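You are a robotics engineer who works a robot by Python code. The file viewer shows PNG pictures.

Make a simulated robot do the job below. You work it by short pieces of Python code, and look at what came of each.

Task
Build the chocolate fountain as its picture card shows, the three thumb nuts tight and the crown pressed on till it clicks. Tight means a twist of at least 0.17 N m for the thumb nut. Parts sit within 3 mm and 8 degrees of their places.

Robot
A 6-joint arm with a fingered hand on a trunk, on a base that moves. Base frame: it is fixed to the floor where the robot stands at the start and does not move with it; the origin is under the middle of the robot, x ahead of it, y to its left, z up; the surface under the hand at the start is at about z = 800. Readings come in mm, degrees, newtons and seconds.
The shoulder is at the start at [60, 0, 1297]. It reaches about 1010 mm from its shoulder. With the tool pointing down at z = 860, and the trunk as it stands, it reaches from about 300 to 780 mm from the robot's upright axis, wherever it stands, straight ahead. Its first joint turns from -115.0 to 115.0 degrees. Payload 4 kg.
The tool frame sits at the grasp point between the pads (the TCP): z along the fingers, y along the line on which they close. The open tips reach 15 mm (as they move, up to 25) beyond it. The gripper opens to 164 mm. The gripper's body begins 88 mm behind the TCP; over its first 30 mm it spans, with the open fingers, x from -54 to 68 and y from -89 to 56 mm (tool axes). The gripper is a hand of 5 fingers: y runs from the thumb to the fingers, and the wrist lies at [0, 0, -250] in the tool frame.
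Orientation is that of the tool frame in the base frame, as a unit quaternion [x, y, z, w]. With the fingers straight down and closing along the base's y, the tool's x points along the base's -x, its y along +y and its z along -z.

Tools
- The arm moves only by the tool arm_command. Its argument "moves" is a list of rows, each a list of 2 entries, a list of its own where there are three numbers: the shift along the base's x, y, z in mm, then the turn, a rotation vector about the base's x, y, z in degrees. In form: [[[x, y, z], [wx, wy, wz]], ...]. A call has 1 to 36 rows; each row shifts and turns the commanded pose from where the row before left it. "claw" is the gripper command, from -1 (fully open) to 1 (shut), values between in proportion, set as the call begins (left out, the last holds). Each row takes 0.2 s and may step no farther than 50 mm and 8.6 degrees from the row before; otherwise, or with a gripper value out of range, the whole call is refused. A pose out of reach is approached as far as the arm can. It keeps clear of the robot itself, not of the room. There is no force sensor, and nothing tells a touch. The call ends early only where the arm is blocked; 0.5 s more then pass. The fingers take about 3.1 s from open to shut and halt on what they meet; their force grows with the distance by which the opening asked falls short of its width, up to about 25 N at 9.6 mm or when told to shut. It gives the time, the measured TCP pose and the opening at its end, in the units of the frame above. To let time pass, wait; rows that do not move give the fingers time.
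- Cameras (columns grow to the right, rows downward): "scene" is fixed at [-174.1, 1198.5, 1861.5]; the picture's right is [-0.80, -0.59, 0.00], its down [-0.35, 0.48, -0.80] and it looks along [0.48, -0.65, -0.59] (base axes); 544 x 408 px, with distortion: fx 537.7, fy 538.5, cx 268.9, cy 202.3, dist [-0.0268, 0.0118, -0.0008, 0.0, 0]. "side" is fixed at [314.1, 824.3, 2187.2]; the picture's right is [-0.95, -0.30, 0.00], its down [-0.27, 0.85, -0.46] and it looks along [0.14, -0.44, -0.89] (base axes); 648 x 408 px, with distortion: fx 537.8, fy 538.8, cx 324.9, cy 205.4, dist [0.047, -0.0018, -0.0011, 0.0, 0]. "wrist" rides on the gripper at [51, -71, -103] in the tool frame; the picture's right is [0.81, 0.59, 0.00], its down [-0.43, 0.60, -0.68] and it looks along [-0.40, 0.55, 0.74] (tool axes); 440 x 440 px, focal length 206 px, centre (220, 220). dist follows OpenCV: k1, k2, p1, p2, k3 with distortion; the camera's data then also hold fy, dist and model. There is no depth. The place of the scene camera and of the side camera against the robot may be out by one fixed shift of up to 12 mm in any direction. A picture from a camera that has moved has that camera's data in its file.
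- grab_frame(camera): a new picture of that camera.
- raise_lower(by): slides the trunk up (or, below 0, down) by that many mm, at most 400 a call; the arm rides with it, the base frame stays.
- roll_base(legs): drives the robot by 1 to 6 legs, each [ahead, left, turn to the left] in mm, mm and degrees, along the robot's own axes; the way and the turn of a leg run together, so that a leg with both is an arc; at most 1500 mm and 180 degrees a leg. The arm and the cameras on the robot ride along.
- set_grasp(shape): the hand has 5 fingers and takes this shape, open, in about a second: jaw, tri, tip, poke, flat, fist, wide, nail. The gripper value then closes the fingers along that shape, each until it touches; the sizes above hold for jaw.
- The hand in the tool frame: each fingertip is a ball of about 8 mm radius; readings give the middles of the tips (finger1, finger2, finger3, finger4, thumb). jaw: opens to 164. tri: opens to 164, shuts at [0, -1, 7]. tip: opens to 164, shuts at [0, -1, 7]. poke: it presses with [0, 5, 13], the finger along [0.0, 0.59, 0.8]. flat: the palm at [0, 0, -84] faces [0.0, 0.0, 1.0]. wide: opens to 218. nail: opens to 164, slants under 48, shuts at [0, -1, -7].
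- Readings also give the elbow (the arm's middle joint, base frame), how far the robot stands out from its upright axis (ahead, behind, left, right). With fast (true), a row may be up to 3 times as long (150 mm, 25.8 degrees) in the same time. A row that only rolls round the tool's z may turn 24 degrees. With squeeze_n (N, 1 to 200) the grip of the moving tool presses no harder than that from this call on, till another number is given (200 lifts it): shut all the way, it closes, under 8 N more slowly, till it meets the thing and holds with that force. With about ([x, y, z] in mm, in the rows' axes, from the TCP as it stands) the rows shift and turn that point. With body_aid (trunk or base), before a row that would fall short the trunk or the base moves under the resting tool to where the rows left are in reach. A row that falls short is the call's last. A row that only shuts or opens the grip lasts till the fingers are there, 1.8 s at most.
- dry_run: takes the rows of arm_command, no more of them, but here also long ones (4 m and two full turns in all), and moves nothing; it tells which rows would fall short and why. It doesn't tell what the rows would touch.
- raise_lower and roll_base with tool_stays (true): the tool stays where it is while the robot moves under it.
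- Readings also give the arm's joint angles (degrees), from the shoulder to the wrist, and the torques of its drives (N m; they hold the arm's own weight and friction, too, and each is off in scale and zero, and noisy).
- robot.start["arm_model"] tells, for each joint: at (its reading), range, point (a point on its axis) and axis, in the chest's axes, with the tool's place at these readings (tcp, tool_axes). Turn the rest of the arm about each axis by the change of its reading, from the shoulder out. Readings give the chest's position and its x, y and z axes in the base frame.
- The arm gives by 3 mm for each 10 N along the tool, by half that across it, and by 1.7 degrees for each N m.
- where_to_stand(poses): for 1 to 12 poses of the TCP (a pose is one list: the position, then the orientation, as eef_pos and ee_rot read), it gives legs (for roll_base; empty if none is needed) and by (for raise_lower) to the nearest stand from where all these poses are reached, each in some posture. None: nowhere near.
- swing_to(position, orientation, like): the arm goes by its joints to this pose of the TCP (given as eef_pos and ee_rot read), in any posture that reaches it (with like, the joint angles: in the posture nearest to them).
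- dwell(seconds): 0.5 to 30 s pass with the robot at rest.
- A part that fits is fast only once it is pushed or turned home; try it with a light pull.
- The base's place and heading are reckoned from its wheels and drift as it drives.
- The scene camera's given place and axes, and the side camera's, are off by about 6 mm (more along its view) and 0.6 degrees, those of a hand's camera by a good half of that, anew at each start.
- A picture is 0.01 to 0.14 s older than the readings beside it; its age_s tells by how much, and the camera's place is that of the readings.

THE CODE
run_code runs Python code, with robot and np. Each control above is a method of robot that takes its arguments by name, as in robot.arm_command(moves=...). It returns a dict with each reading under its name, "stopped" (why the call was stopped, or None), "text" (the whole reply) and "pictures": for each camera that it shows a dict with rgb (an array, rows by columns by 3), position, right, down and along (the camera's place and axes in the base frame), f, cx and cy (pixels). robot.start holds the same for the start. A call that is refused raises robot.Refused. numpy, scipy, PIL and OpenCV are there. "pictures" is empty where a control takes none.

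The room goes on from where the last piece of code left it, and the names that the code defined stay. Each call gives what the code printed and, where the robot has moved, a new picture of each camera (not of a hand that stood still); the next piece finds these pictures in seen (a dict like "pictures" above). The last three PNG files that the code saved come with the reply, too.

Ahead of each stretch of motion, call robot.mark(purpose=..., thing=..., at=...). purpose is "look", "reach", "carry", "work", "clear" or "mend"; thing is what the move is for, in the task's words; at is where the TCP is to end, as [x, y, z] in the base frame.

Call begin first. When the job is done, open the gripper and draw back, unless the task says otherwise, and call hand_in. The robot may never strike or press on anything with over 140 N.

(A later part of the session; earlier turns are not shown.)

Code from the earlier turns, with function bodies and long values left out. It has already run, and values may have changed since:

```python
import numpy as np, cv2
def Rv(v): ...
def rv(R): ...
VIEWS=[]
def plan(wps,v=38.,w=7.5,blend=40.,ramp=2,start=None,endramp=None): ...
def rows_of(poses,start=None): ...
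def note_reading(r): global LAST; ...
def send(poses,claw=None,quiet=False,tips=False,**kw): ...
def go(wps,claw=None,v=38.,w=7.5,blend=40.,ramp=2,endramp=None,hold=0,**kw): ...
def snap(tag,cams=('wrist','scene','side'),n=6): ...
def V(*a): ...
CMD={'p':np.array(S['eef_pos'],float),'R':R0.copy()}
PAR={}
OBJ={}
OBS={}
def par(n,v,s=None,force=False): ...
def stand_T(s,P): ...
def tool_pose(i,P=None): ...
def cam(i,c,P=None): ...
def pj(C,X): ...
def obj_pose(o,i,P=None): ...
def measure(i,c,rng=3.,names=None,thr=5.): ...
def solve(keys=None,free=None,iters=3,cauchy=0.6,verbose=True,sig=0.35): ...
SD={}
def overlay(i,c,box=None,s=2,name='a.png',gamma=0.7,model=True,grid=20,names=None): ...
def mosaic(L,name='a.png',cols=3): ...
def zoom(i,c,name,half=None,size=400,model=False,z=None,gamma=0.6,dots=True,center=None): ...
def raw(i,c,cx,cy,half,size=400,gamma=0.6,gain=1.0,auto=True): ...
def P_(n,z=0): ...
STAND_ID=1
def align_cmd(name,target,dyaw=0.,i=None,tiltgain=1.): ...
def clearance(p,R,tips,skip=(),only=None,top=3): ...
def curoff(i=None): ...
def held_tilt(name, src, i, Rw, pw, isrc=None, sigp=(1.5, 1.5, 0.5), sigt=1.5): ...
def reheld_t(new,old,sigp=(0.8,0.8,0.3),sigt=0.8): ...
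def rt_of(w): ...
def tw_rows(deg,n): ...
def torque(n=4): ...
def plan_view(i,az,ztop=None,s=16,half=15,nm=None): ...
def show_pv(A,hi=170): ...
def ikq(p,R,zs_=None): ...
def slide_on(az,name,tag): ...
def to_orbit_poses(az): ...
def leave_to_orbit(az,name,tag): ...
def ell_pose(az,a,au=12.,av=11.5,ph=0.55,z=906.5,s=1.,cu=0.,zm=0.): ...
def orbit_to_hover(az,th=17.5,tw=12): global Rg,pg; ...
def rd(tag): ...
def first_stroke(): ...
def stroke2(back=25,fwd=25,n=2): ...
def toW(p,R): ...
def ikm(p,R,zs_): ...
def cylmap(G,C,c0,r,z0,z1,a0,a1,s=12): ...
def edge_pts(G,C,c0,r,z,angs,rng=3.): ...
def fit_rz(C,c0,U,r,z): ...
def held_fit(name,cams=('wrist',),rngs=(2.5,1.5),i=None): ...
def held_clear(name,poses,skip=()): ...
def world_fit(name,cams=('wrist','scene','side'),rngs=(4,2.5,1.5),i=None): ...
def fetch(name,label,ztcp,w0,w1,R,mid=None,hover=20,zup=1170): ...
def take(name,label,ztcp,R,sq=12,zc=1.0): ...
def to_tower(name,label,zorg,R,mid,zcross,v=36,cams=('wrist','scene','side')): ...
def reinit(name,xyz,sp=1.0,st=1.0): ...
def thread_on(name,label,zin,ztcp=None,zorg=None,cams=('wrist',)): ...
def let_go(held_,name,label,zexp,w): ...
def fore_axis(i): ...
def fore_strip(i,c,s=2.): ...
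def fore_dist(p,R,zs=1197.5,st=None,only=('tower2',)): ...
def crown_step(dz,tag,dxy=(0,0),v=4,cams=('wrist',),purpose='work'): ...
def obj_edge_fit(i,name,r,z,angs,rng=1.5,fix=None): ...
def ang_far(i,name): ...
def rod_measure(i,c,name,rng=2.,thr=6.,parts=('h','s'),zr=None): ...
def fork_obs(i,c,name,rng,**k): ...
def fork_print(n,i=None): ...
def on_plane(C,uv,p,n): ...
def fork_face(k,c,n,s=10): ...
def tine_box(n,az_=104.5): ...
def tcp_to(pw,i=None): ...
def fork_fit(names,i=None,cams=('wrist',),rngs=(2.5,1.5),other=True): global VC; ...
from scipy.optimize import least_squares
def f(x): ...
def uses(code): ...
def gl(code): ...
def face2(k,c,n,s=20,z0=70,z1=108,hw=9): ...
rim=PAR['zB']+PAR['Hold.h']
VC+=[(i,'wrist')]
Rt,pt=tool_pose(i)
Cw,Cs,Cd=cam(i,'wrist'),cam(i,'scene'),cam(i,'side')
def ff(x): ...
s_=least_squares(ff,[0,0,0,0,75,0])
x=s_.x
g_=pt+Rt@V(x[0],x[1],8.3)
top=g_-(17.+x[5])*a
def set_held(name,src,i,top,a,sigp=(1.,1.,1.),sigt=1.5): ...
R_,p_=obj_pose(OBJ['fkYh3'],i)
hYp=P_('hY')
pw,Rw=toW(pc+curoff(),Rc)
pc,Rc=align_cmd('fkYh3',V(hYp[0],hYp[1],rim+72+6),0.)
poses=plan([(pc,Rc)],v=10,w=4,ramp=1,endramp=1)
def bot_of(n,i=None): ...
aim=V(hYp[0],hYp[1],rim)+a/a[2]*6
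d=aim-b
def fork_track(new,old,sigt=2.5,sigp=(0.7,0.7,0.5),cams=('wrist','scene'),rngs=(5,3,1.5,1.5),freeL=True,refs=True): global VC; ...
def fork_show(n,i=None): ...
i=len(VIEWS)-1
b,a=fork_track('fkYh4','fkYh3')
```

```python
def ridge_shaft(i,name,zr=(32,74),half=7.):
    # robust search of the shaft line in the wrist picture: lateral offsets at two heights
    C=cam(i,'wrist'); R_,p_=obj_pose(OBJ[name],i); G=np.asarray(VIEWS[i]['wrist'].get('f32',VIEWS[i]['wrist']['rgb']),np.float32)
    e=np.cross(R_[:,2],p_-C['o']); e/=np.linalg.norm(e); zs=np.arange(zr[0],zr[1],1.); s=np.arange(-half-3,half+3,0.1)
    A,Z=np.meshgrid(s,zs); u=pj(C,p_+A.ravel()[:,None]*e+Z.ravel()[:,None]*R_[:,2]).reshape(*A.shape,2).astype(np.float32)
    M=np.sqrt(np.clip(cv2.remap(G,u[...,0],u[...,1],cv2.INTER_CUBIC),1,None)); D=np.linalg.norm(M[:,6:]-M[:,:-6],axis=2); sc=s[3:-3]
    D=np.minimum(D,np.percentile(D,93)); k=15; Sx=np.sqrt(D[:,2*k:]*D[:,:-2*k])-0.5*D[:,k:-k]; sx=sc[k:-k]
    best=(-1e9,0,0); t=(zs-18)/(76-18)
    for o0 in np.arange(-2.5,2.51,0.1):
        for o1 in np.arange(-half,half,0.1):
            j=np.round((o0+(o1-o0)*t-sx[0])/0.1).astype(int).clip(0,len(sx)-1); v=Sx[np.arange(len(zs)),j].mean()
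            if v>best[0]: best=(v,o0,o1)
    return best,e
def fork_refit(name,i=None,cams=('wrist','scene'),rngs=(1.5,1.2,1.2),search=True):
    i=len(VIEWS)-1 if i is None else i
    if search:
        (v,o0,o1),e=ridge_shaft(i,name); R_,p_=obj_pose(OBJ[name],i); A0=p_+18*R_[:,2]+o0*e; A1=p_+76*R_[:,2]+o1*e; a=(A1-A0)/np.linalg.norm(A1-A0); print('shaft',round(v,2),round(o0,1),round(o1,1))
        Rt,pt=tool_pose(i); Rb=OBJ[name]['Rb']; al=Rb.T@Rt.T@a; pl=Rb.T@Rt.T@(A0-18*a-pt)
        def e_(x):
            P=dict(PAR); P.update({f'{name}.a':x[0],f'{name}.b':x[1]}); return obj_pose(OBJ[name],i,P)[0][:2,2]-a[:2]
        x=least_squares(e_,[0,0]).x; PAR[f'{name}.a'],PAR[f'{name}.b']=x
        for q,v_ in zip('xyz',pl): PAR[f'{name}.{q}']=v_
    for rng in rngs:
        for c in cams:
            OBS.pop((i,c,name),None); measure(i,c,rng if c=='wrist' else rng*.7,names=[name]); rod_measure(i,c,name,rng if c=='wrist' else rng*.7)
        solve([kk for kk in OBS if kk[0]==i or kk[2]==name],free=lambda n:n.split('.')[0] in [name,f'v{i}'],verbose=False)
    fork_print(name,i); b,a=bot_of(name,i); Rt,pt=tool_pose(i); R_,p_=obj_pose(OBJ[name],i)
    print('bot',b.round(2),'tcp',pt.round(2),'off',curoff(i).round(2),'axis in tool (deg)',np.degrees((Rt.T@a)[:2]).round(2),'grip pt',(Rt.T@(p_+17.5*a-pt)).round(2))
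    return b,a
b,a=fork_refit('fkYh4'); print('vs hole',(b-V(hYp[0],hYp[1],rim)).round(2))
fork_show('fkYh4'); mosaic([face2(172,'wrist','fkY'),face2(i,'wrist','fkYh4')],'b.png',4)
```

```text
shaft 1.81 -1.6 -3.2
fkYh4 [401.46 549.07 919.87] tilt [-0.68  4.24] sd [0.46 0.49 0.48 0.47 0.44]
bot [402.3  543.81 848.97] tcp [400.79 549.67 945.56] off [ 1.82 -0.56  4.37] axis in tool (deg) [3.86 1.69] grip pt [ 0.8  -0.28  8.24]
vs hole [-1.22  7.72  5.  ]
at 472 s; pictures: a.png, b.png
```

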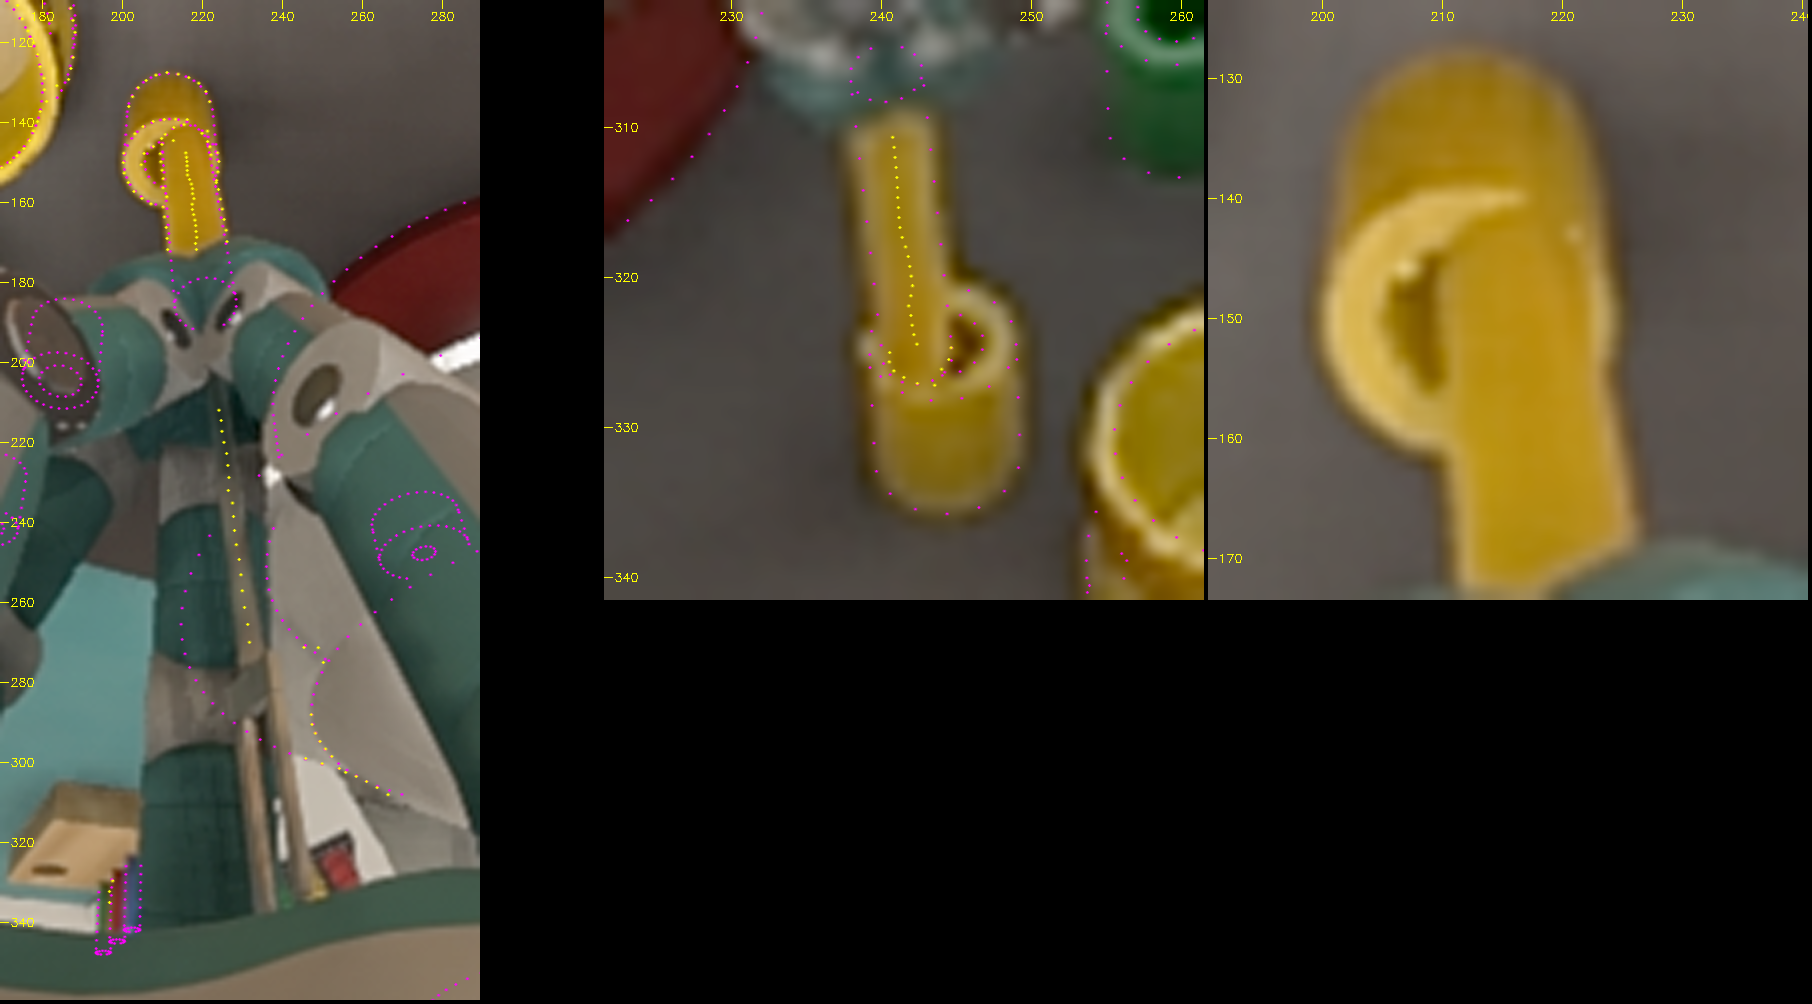

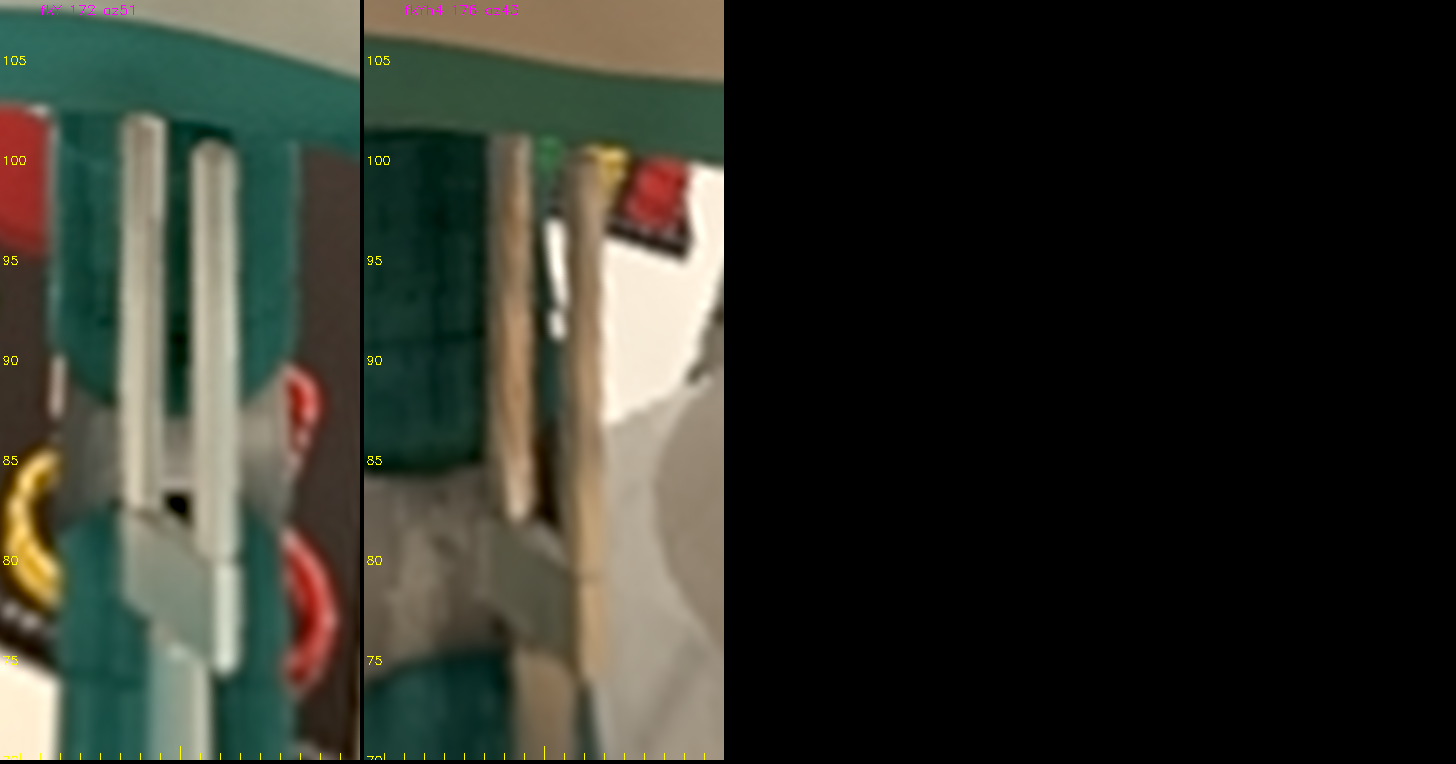

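```python
aim=V(hYp[0],hYp[1],rim)+a/a[2]*3
d=aim-b; print(d)
r=go([(CMD['p']+d,CMD['R'])],v=10,ramp=0,endramp=1,tips=True)
def fork_new(new,old,sigt=2.0,sigp=(0.7,0.7,0.5),cams=('wrist','scene')):
    global VC
    i=len(VIEWS)-1
    reheld_t(new,old,sigp=sigp,sigt=sigt)
    if (i,'wrist') not in VC: VC+=[(i,'wrist')]
    for rng in (3,2,1.5):
        measure(i,'wrist',rng); OBS.pop((i,'wrist',new),None); solve([kk for kk in OBS if kk[0]==i],free=lambda n:n.split('.')[0]==f'v{i}',verbose=False)
    return fork_refit(new,cams=cams,rngs=(3,2,1.5,1.2))
snap('overY3'); i=len(VIEWS)-1
b,a=fork_new('fkYh5','fkYh4'); print('vs hole',(b-V(hYp[0],hYp[1],rim)).round(2))
fork_show('fkYh5')
```

```text
[ 1.19 -7.49 -2.  ]
t=473.1 pos=[400.5, 542.9, 943.1] d=[0.1, -0.2, 3.9] dR=[-0.24, 0.14, 0.06] yaw=-107.1 w=0.0 q=[-44.2, 15.9, 0.0, 134.5, -6.5, 28.1, 66.7] tq=[0.17, -13.6, 0.94, -6.07, -0.13, -0.09, 0.01] zs=1198.6 
   tips [[6.6, -3.3, 10.6], [6.7, 6.8, 7.7], [-3.2, 5.8, 10.6], [-6.3, -0.8, 7.6], [-0.3, -7.1, 7.9]]
shaft 1.35 0.1 1.6
fkYh5 [401.4  541.84 918.28] tilt [1.63 4.07] sd [0.48 0.47 0.48 0.46 0.46]
bot [399.38 536.79 847.4 ] tcp [401.32 542.36 944.11] off [ 1.14 -0.38  4.92] axis in tool (deg) [4.34 3.9 ] grip pt [ 0.87 -0.18  8.38]
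vs hole [-4.15  0.7   3.43]
at 473 s; pictures: scene, wrist, side, a.png
```

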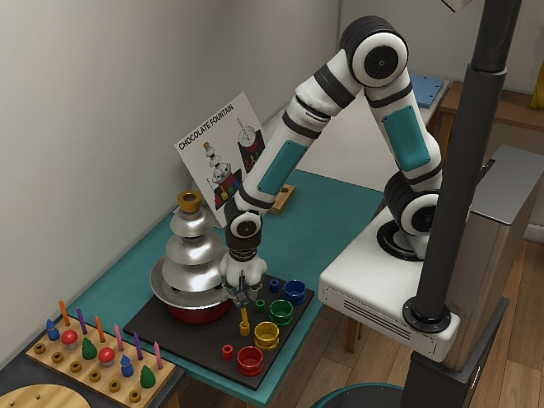

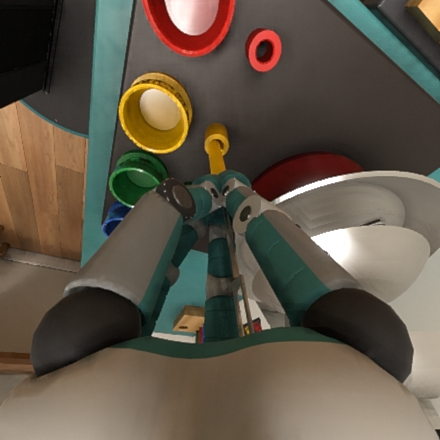

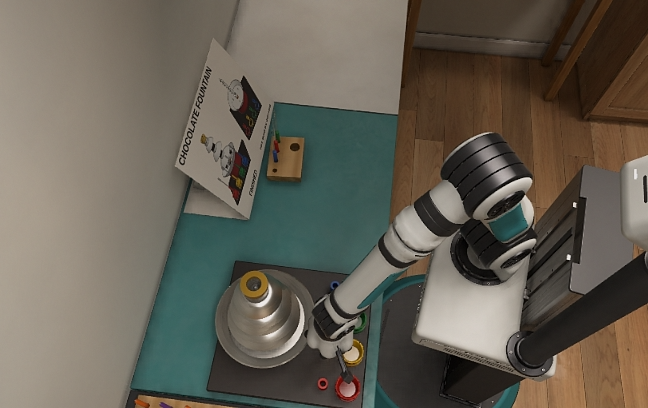

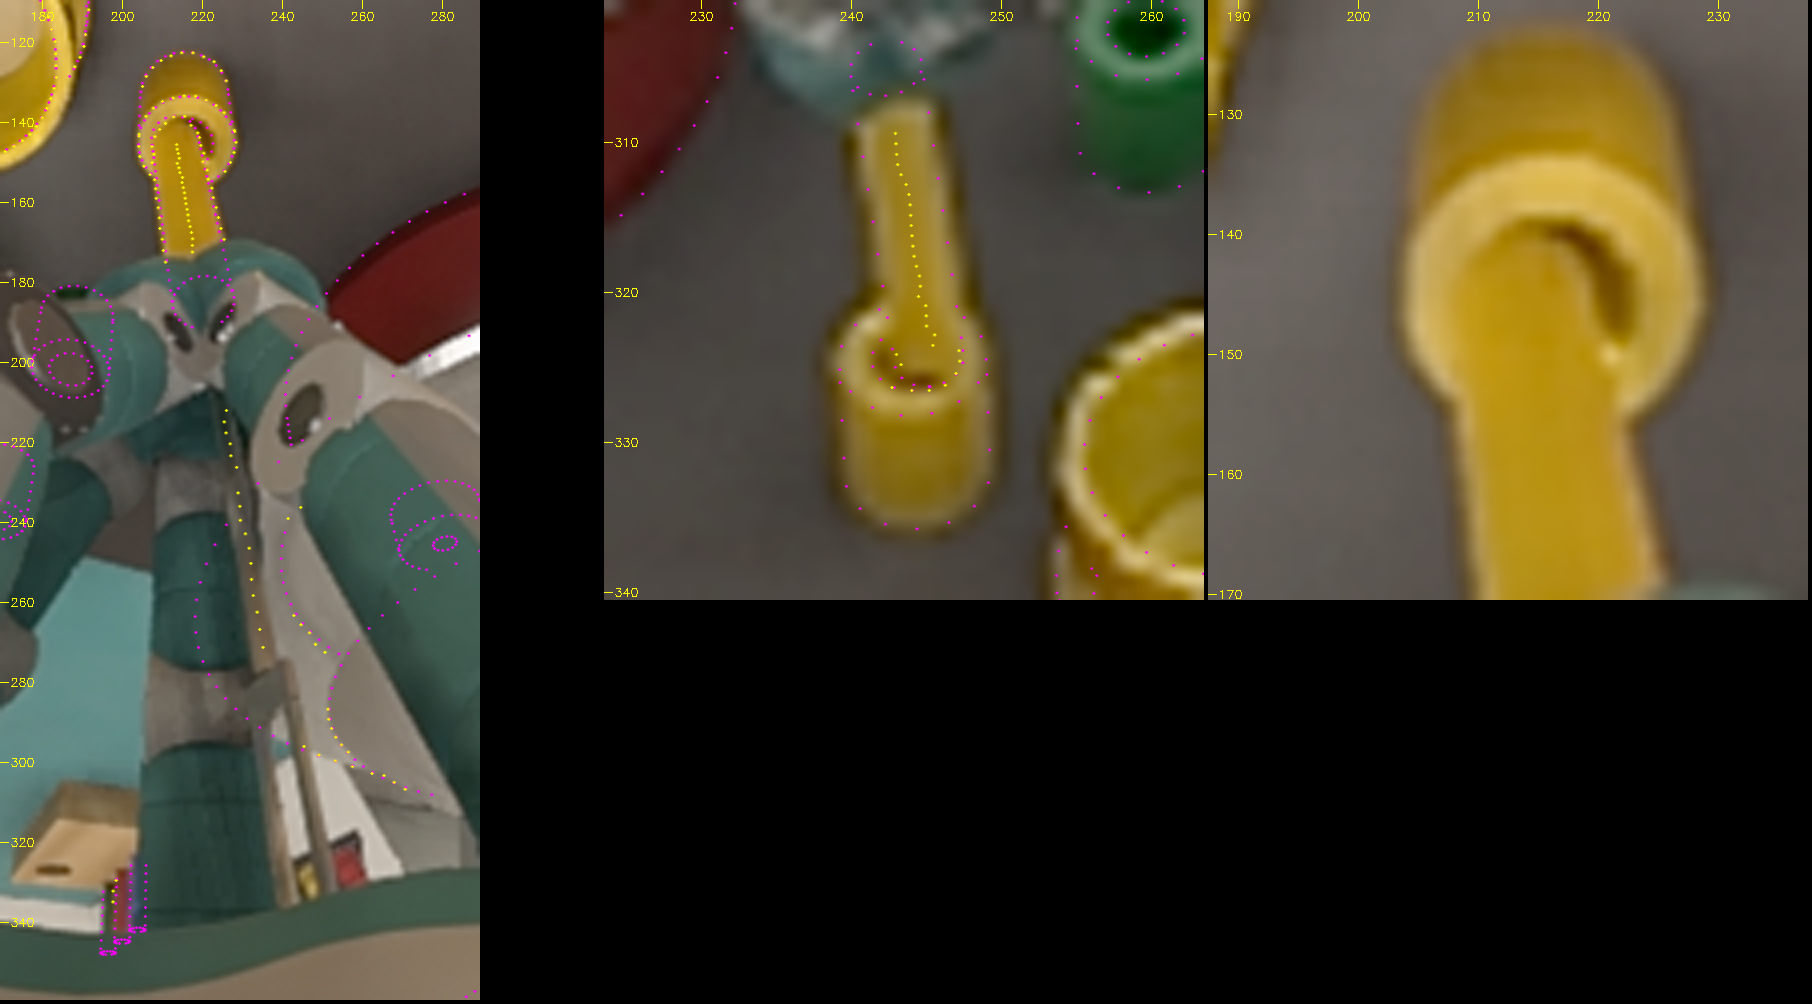

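```python
prev='fkYh5'
for k in range(3):
    r=robot.dwell(seconds=0.6); note_reading(r); print(r['t'],r['fingertips'],r['grip_width'])
    snap('dw',n=3); i=len(VIEWS)-1
    nm=f'fkYd{k}'; b,a=fork_new(nm,prev); prev=nm; print('vs hole',(b-V(hYp[0],hYp[1],rim)).round(2))
mosaic([overlay(k,'wrist',(170,110,290,360),3.5,None,0.7,False,20,[]) for k in range(i-3,i+1)],'a.png',4)
```

```text
473.7 [[6.8, -3.1, 10.5], [6.7, 6.8, 7.7], [-3.3, 6.0, 10.4], [-6.3, -0.8, 7.6], [0.3, -7.3, 7.3]] 0.0
shaft 1.55 0.2 -0.7
fkYd0 [401.52 542.4  918.17] tilt [0.96 3.67] sd [0.47 0.48 0.48 0.45 0.44]
bot [400.32 537.84 847.23] tcp [401.43 542.52 944.17] off [ 1.25 -0.21  4.98] axis in tool (deg) [3.76 3.4 ] grip pt [ 1.07 -0.45  8.53]
vs hole [-3.2   1.75  3.26]
474.3 [[6.8, -3.1, 10.5], [6.6, 5.5, 8.0], [-3.4, 5.4, 11.4], [-6.3, -0.8, 7.6], [-0.3, -6.2, 7.0]] 0.0
shaft 1.63 0.4 -0.6
fkYd1 [401.47 542.73 917.99] tilt [0.79 3.2 ] sd [0.46 0.48 0.48 0.45 0.44]
bot [400.48 538.76 847.01] tcp [401.4  542.47 944.13] off [ 1.22 -0.26  4.94] axis in tool (deg) [3.25 3.38] grip pt [ 1.28 -0.6   8.65]
vs hole [-3.04  2.67  3.04]
474.9 [[6.8, -3.1, 10.5], [6.6, 5.5, 8.0], [-3.4, 5.4, 11.4], [-6.3, -0.8, 7.6], [-0.3, -6.2, 7.0]] 0.0
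shaft 1.42 0.1 0.3
fkYd2 [401.33 543.06 918.1 ] tilt [1.42 2.77] sd [0.47 0.48 0.48 0.45 0.44]
bot [399.56 539.63 847.11] tcp [401.47 542.54 944.17] off [ 1.29 -0.19  4.99] axis in tool (deg) [3.03 4.1 ] grip pt [ 1.4  -0.65  8.57]
vs hole [-3.96  3.54  3.14]
at 475 s; pictures: scene, wrist, side, a.png
```

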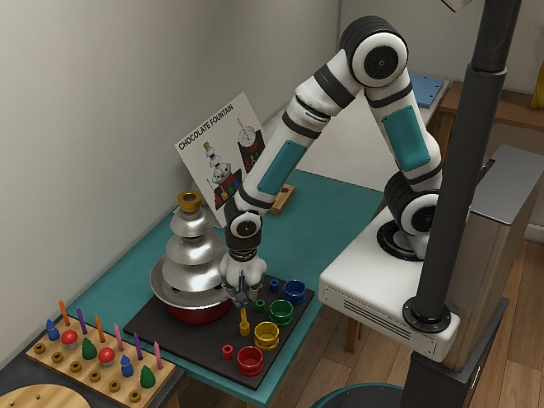

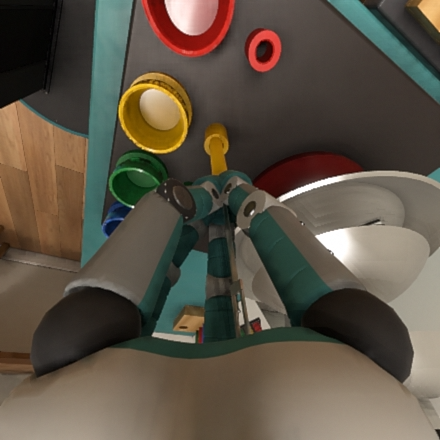

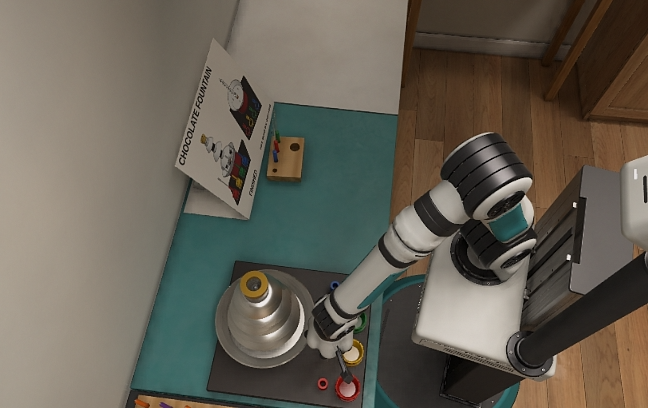

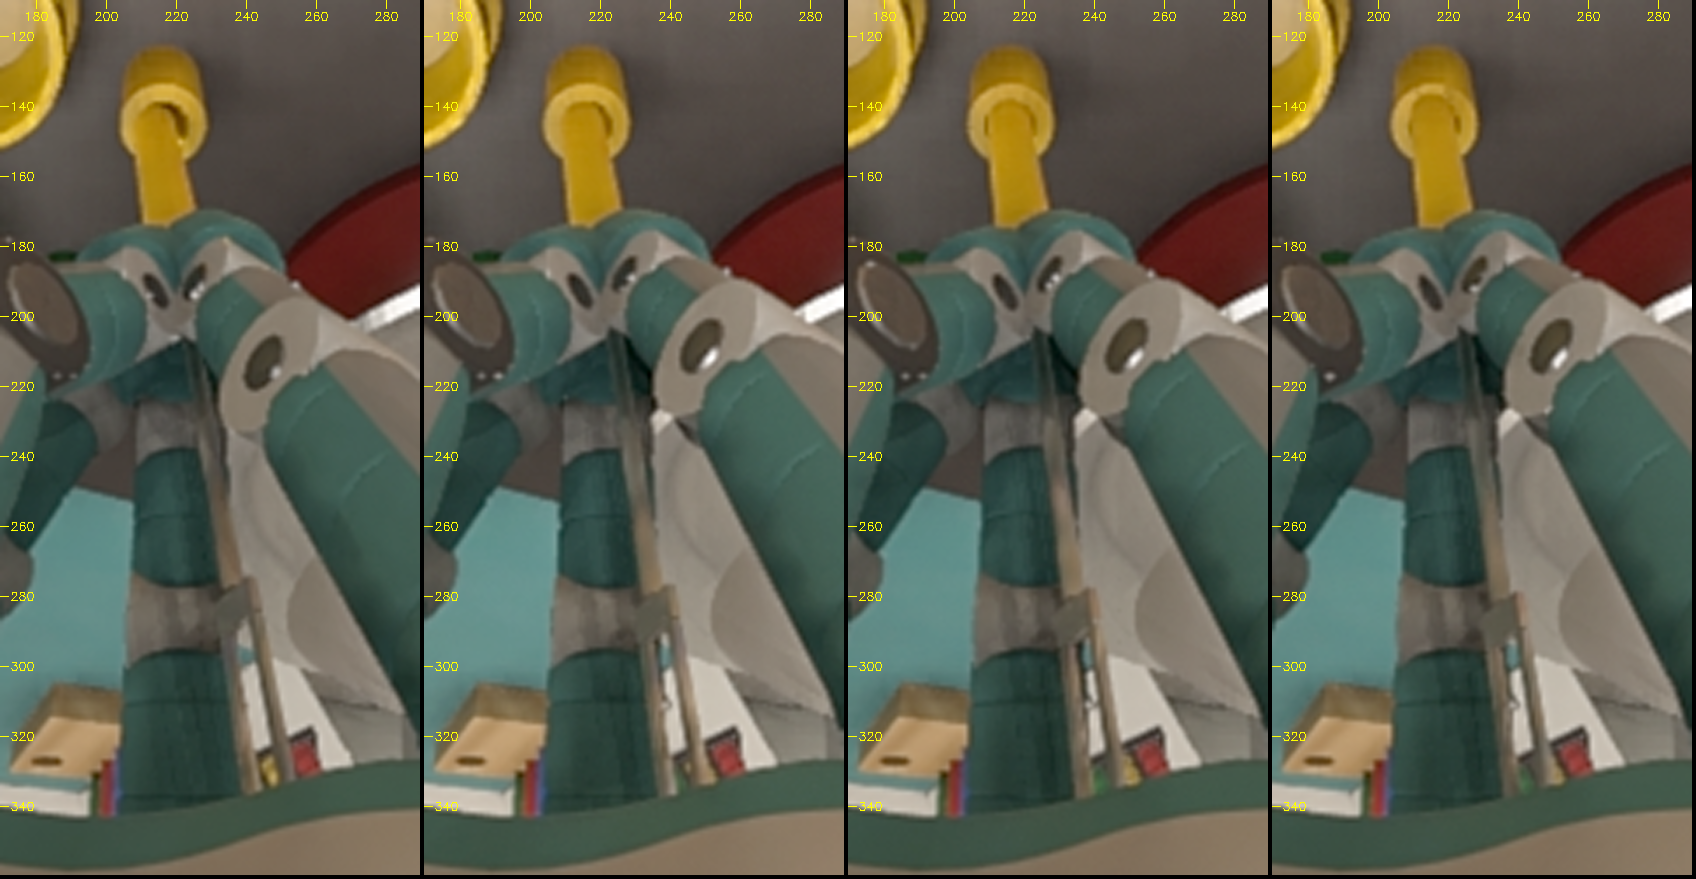

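```python
names=['fkYh3','fkYh4','fkYh5','fkYd0','fkYd1','fkYd2']
par('Fork.L2',-72.,10.,force=True)
for nm in (['fkYh3'],['fkYh4'],names):
    PS=dict(PAR)
    solve([kk for kk in OBS if kk[2] in nm],free=lambda n:n.split('.')[0] in nm or n=='Fork.L2',verbose=False)
    print(nm,PAR['Fork.L2'],SD['Fork.L2']); PAR.update(PS)
mosaic([raw(174,'wrist',221,134,12,size=600,gamma=0.45),raw(175,'wrist',218,132,20,size=600,gamma=0.8),raw(180,'wrist',216,142,20,size=600,gamma=1.2)],'a.png',3)
C=cam(174,'wrist')
for z in (826,816,811,806,801): print(z,pj(C,V(705.8,83.4,z)).round(2))
```

```text
['fkYh3'] -69.49630161691024 1.936145396130265
['fkYh4'] -68.64399724773858 1.8640872088070468
['fkYh3', 'fkYh4', 'fkYh5', 'fkYd0', 'fkYd1', 'fkYd2'] -71.31500558197318 0.7189538611864007
826 [[221.23 133.74]]
816 [[221.23 130.45]]
811 [[221.24 128.87]]
806 [[221.24 127.35]]
801 [[221.24 125.87]]
at 475 s; pictures: a.png
```

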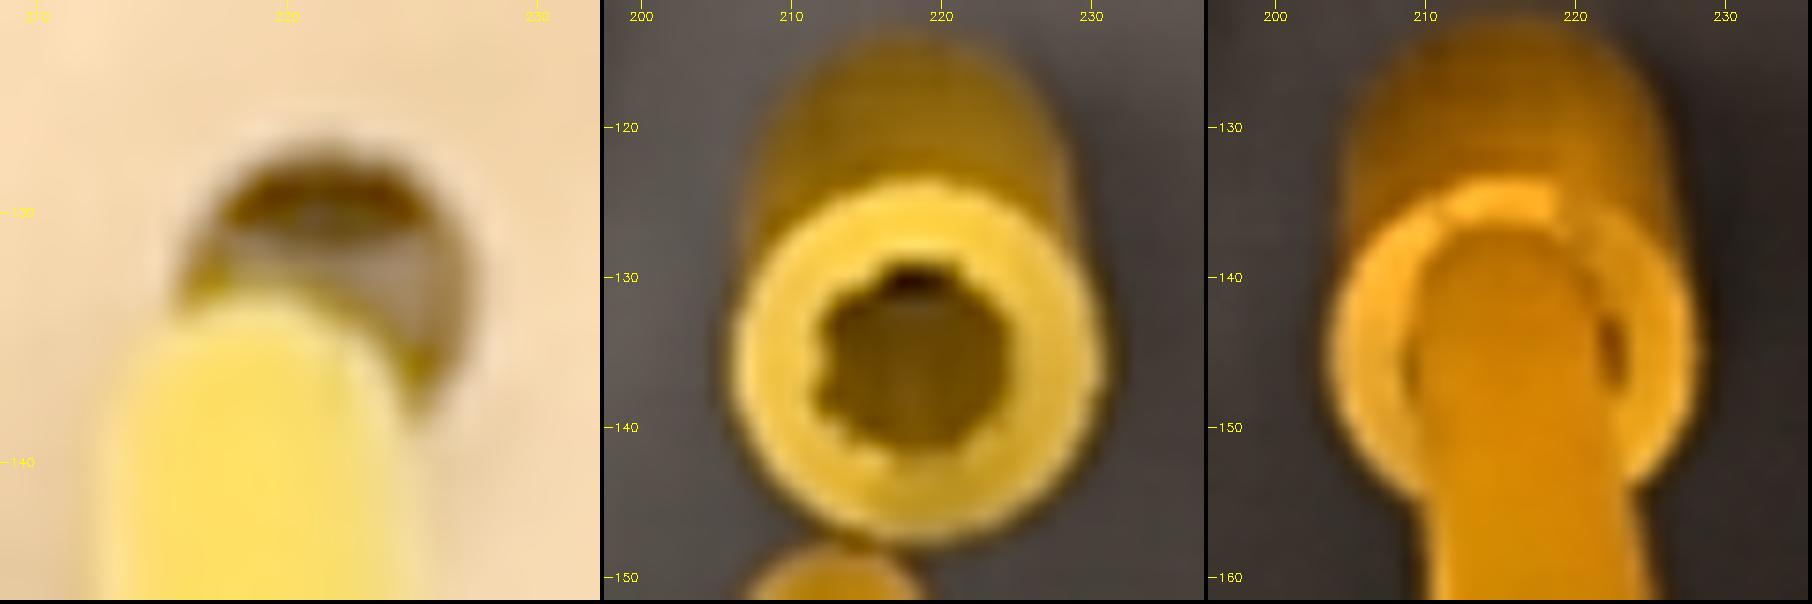

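```python
par('Fork.L2',-71.3,0.7,force=True)
i=len(VIEWS)-1
b,a=fork_refit('fkYd2',search=False)
def dip_rows(n,H,drift=(0,0,0),depth=5.,h0=2.5):
    i=len(VIEWS)-1; b,a=bot_of(n,i); C=cam(i,'wrist'); d=b-C['o']; d=d/-d[2]
    Rs,ts=stand_T(STAND_ID,PAR); h=min(h0,b[2]-H[2])
    W1=H-d*h-b-np.array(drift,float); W2=W1+d*(h+depth)
    return [(CMD['p']+Rs.T@w_,CMD['R']) for w_ in (W1,0.5*(W1+W2),W2)]
H=V(hYp[0],hYp[1],rim)
poses=dip_rows('fkYd2',H,drift=(0,0.7,0),h0=3.); print([ (p-CMD['p']).round(2) for p,R in poses])
r=send(poses,tips=True)
snap('dipY'); i=len(VIEWS)-1
b,a=fork_new('fkYh6','fkYd2'); print('vs hole',(b-H).round(2))
fork_show('fkYh6'); mosaic([face2(172,'wrist','fkY'),face2(i-1,'wrist','fkYd2'),face2(i,'wrist','fkYh6')],'b.png',4)
```

```text
fkYd2 [401.33 543.06 918.12] tilt [1.37 2.82] sd [0.47 0.48 0.48 0.45 0.43]
bot [399.62 539.55 846.92] tcp [401.47 542.54 944.17] off [ 1.29 -0.19  4.99] axis in tool (deg) [3.06 4.04] grip pt [ 1.41 -0.66  8.56]
[array([ 3.05, -3.08,  0.  ]), array([ 4.18, -4.55, -3.98]), array([ 5.31, -6.03, -7.95])]
t=475.8 pos=[406.9, 537.2, 934.7] d=[1.2, 0.1, 3.5] dR=[-0.24, 0.14, 0.06] yaw=-107.1 w=0.0 q=[-43.0, 17.3, 0.0, 134.5, -6.7, 26.7, 65.7] tq=[1.2, -14.49, 0.66, -5.66, -0.09, -0.03, 0.06] zs=1198.6 
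   tips [[6.8, -3.1, 10.5], [6.6, 5.5, 8.0], [-3.4, 5.4, 11.4], [-6.3, -0.8, 7.6], [-0.3, -6.2, 7.0]]
shaft 1.45 0.1 0.2
fkYh6 [406.66 537.94 909.5 ] tilt [3.2  1.02] sd [0.47 0.48 0.5  1.14 1.12]
bot [402.69 536.68 838.32] tcp [407.08 536.91 935.56] off [1.58 0.18 4.33] axis in tool (deg) [1.84 6.25] grip pt [ 1.46 -0.38  8.59]
vs hole [-0.84  0.59 -5.65]
at 477 s; pictures: scene, wrist, side, a.png, b.png
```

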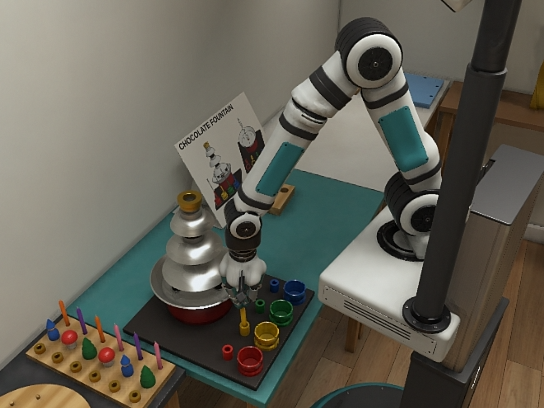

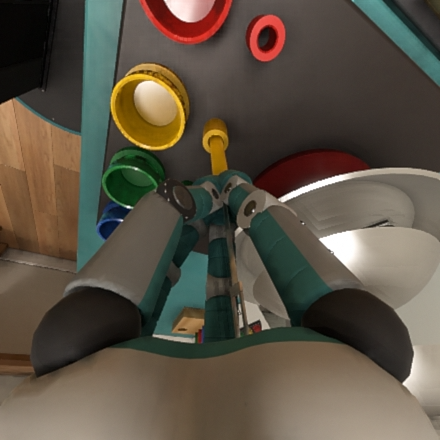

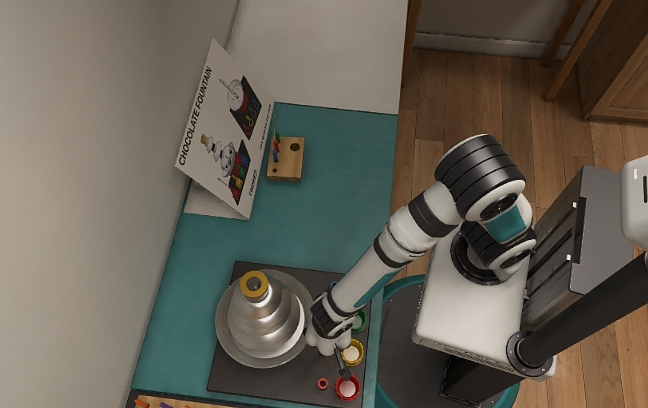

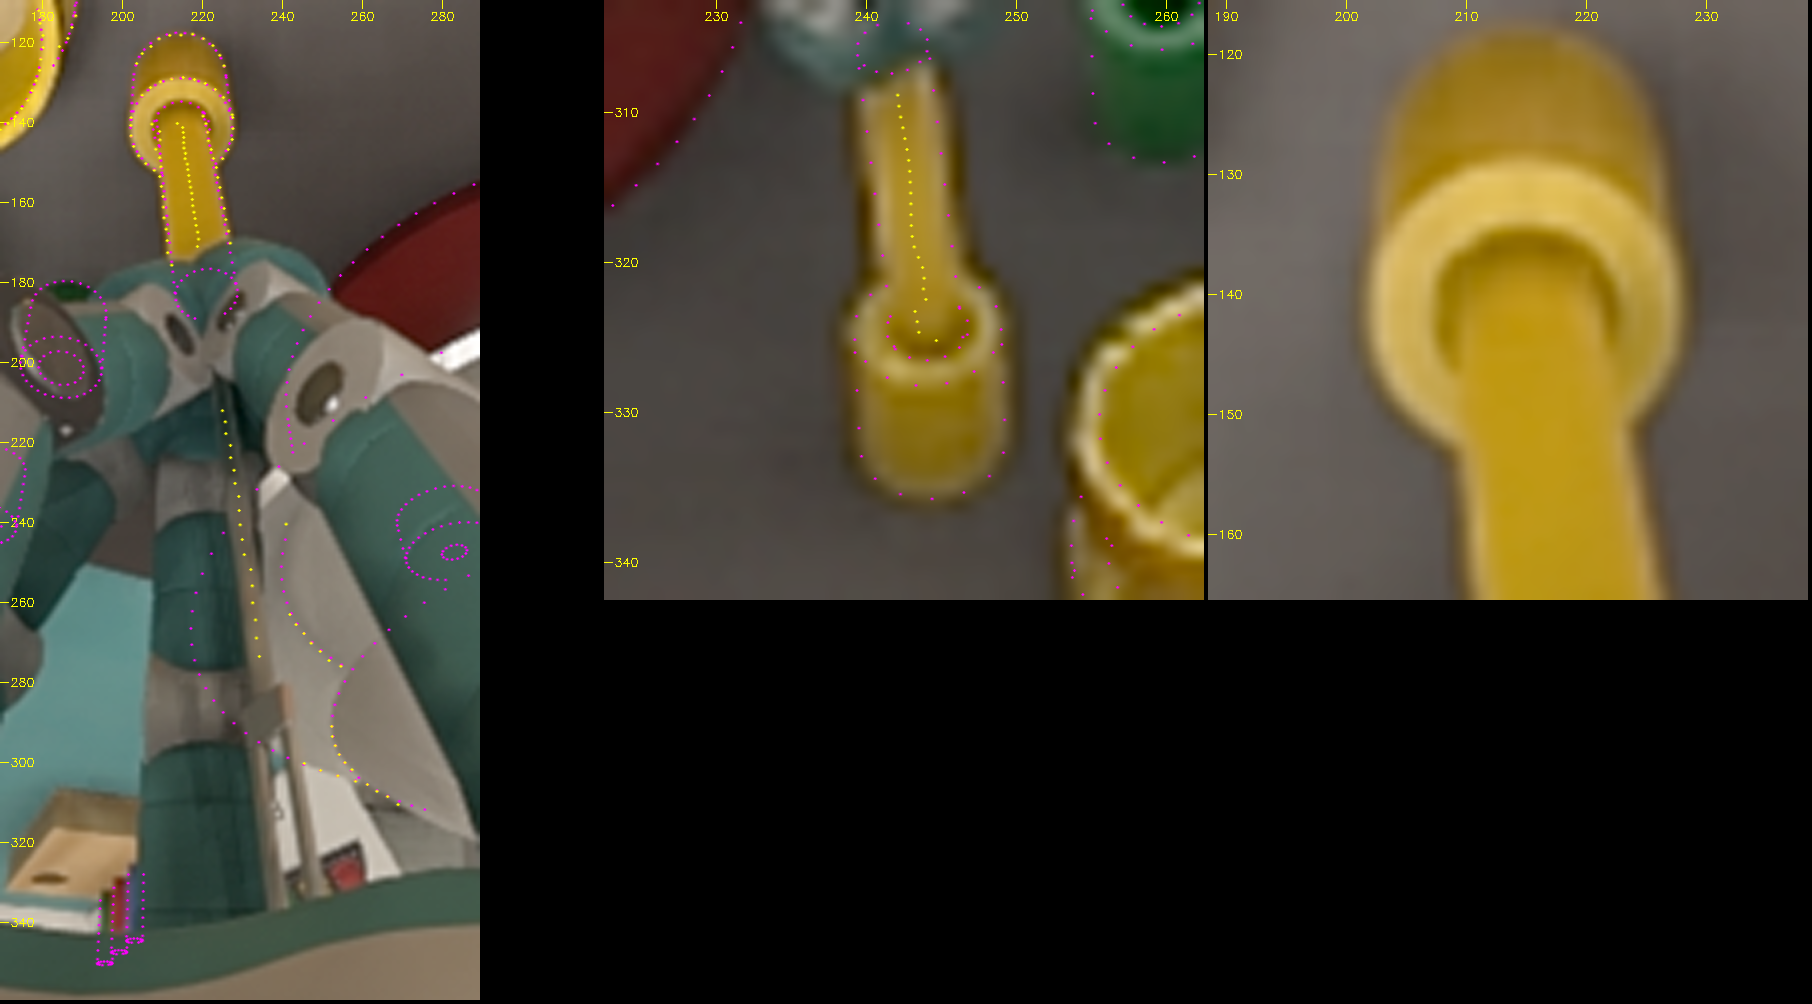

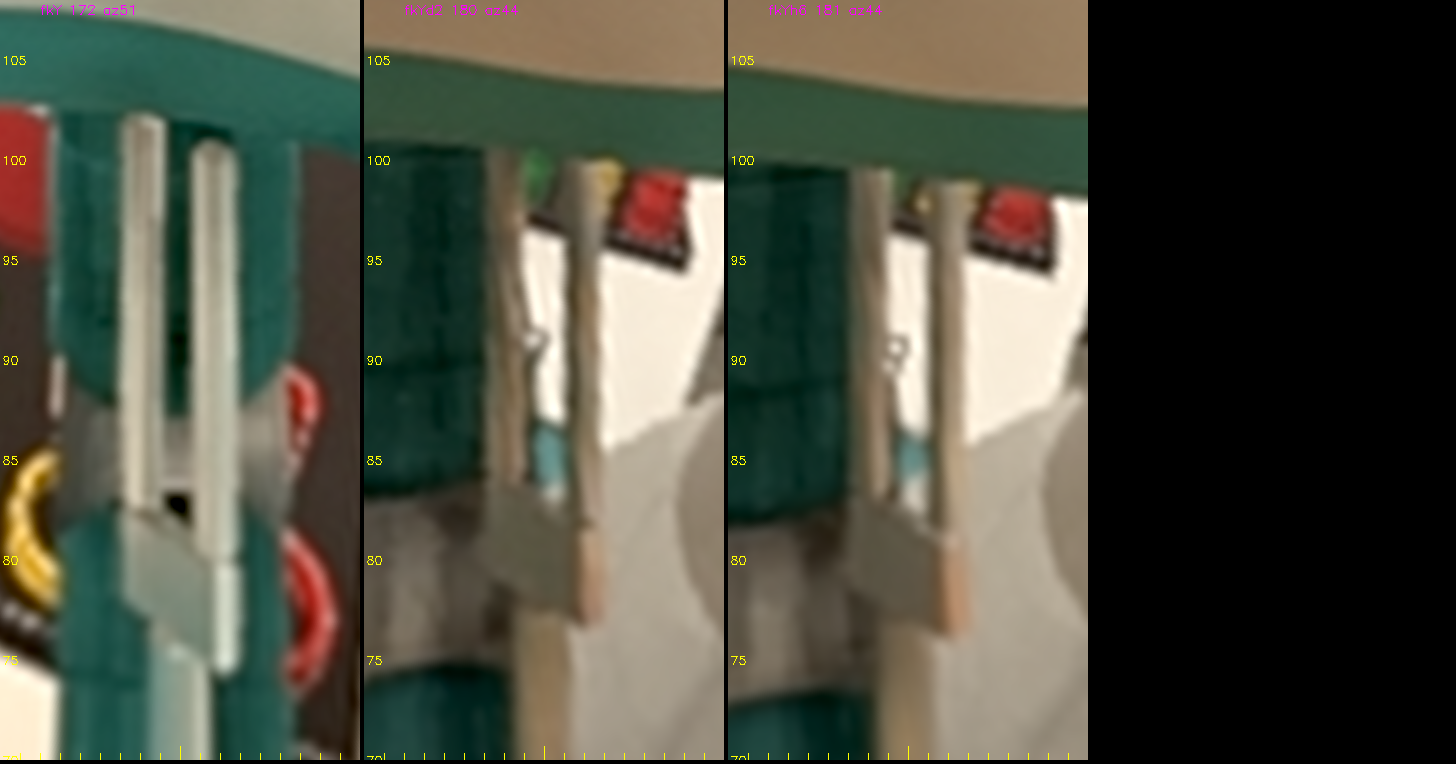

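```python
def seat_rows(n,H,short=1.5):
    i=len(VIEWS)-1; b,a=bot_of(n,i); R_,p_=obj_pose(OBJ[n],i); g_=p_+17.5*a; Rs,ts=stand_T(STAND_ID,PAR)
    d=V(H[0]-g_[0],H[1]-g_[1],0); dz=(PAR['zB']+short-PAR['Fork.L2']+17.5)-g_[2]
    return [(CMD['p']+Rs.T@(d*f1+V(0,0,dz*f2)),CMD['R']) for f1,f2 in ((0.55,0.2),(1,0.5),(1,0.8),(1,1))]
poses=seat_rows('fkYh6',H); print([ (p-CMD['p']).round(2) for p,R in poses])
pw,Rw=toW(poses[-1][0]+curoff(),poses[-1][1]); print(pw,[ (w_,clearance(pw,Rw,float(rt_of(w_)),top=2)) for w_ in (0,20,24)])
r=send(poses,tips=True)
snap('seatY'); i=len(VIEWS)-1
b,a=fork_new('fkYh7','fkYh6'); print('vs hole',(b-H).round(2))
fork_show('fkYh7'); mosaic([face2(172,'wrist','fkY'),face2(i-1,'wrist','fkYh6'),face2(i,'wrist','fkYh7')],'b.png',4)
```

```text
[array([-2.27, -1.18, -4.08]), array([ -4.12,  -2.15, -10.2 ]), array([ -4.12,  -2.15, -16.33]), array([ -4.12,  -2.15, -20.41])]
[402.97 534.74 915.16] [(0, [(13.0, 'basin', 'f2mid'), (34.5, 'tierL2', 'f2prox')]), (20, [(5.7, 'basin', 'f2mid'), (28.9, 'tierL2', 'f2mid')]), (24, [(4.5, 'basin', 'f2mid'), (27.8, 'tierL2', 'f2mid')])]
t=477.9 pos=[402.4, 533.2, 915.5] d=[0.8, -1.7, 4.7] dR=[-0.24, 0.14, 0.06] yaw=-107.1 w=0.0 q=[-43.0, 20.1, 0.0, 135.1, -7.7, 23.3, 66.9] tq=[0.74, -13.84, 0.77, -4.92, -0.1, -0.08, 0.0] zs=1198.6 
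   tips [[6.8, -3.1, 10.5], [6.6, 5.5, 8.0], [-3.4, 5.4, 11.4], [-7.1, -1.3, 8.5], [-0.3, -6.2, 7.0]]
shaft 1.61 -0.5 -3.6
fkYh7 [402.97 535.44 889.56] tilt [ 1.86 -2.54] sd [0.44 0.51 0.5  1.36 1.16]
bot [400.66 538.61 818.37] tcp [403.26 533.62 915.62] off [ 1.87 -0.94  4.79] axis in tool (deg) [-1.86  6.01] grip pt [ 1.08 -0.57  8.57]
vs hole [ -2.87   2.52 -25.61]
at 478 s; pictures: scene, wrist, side, a.png, b.png
```

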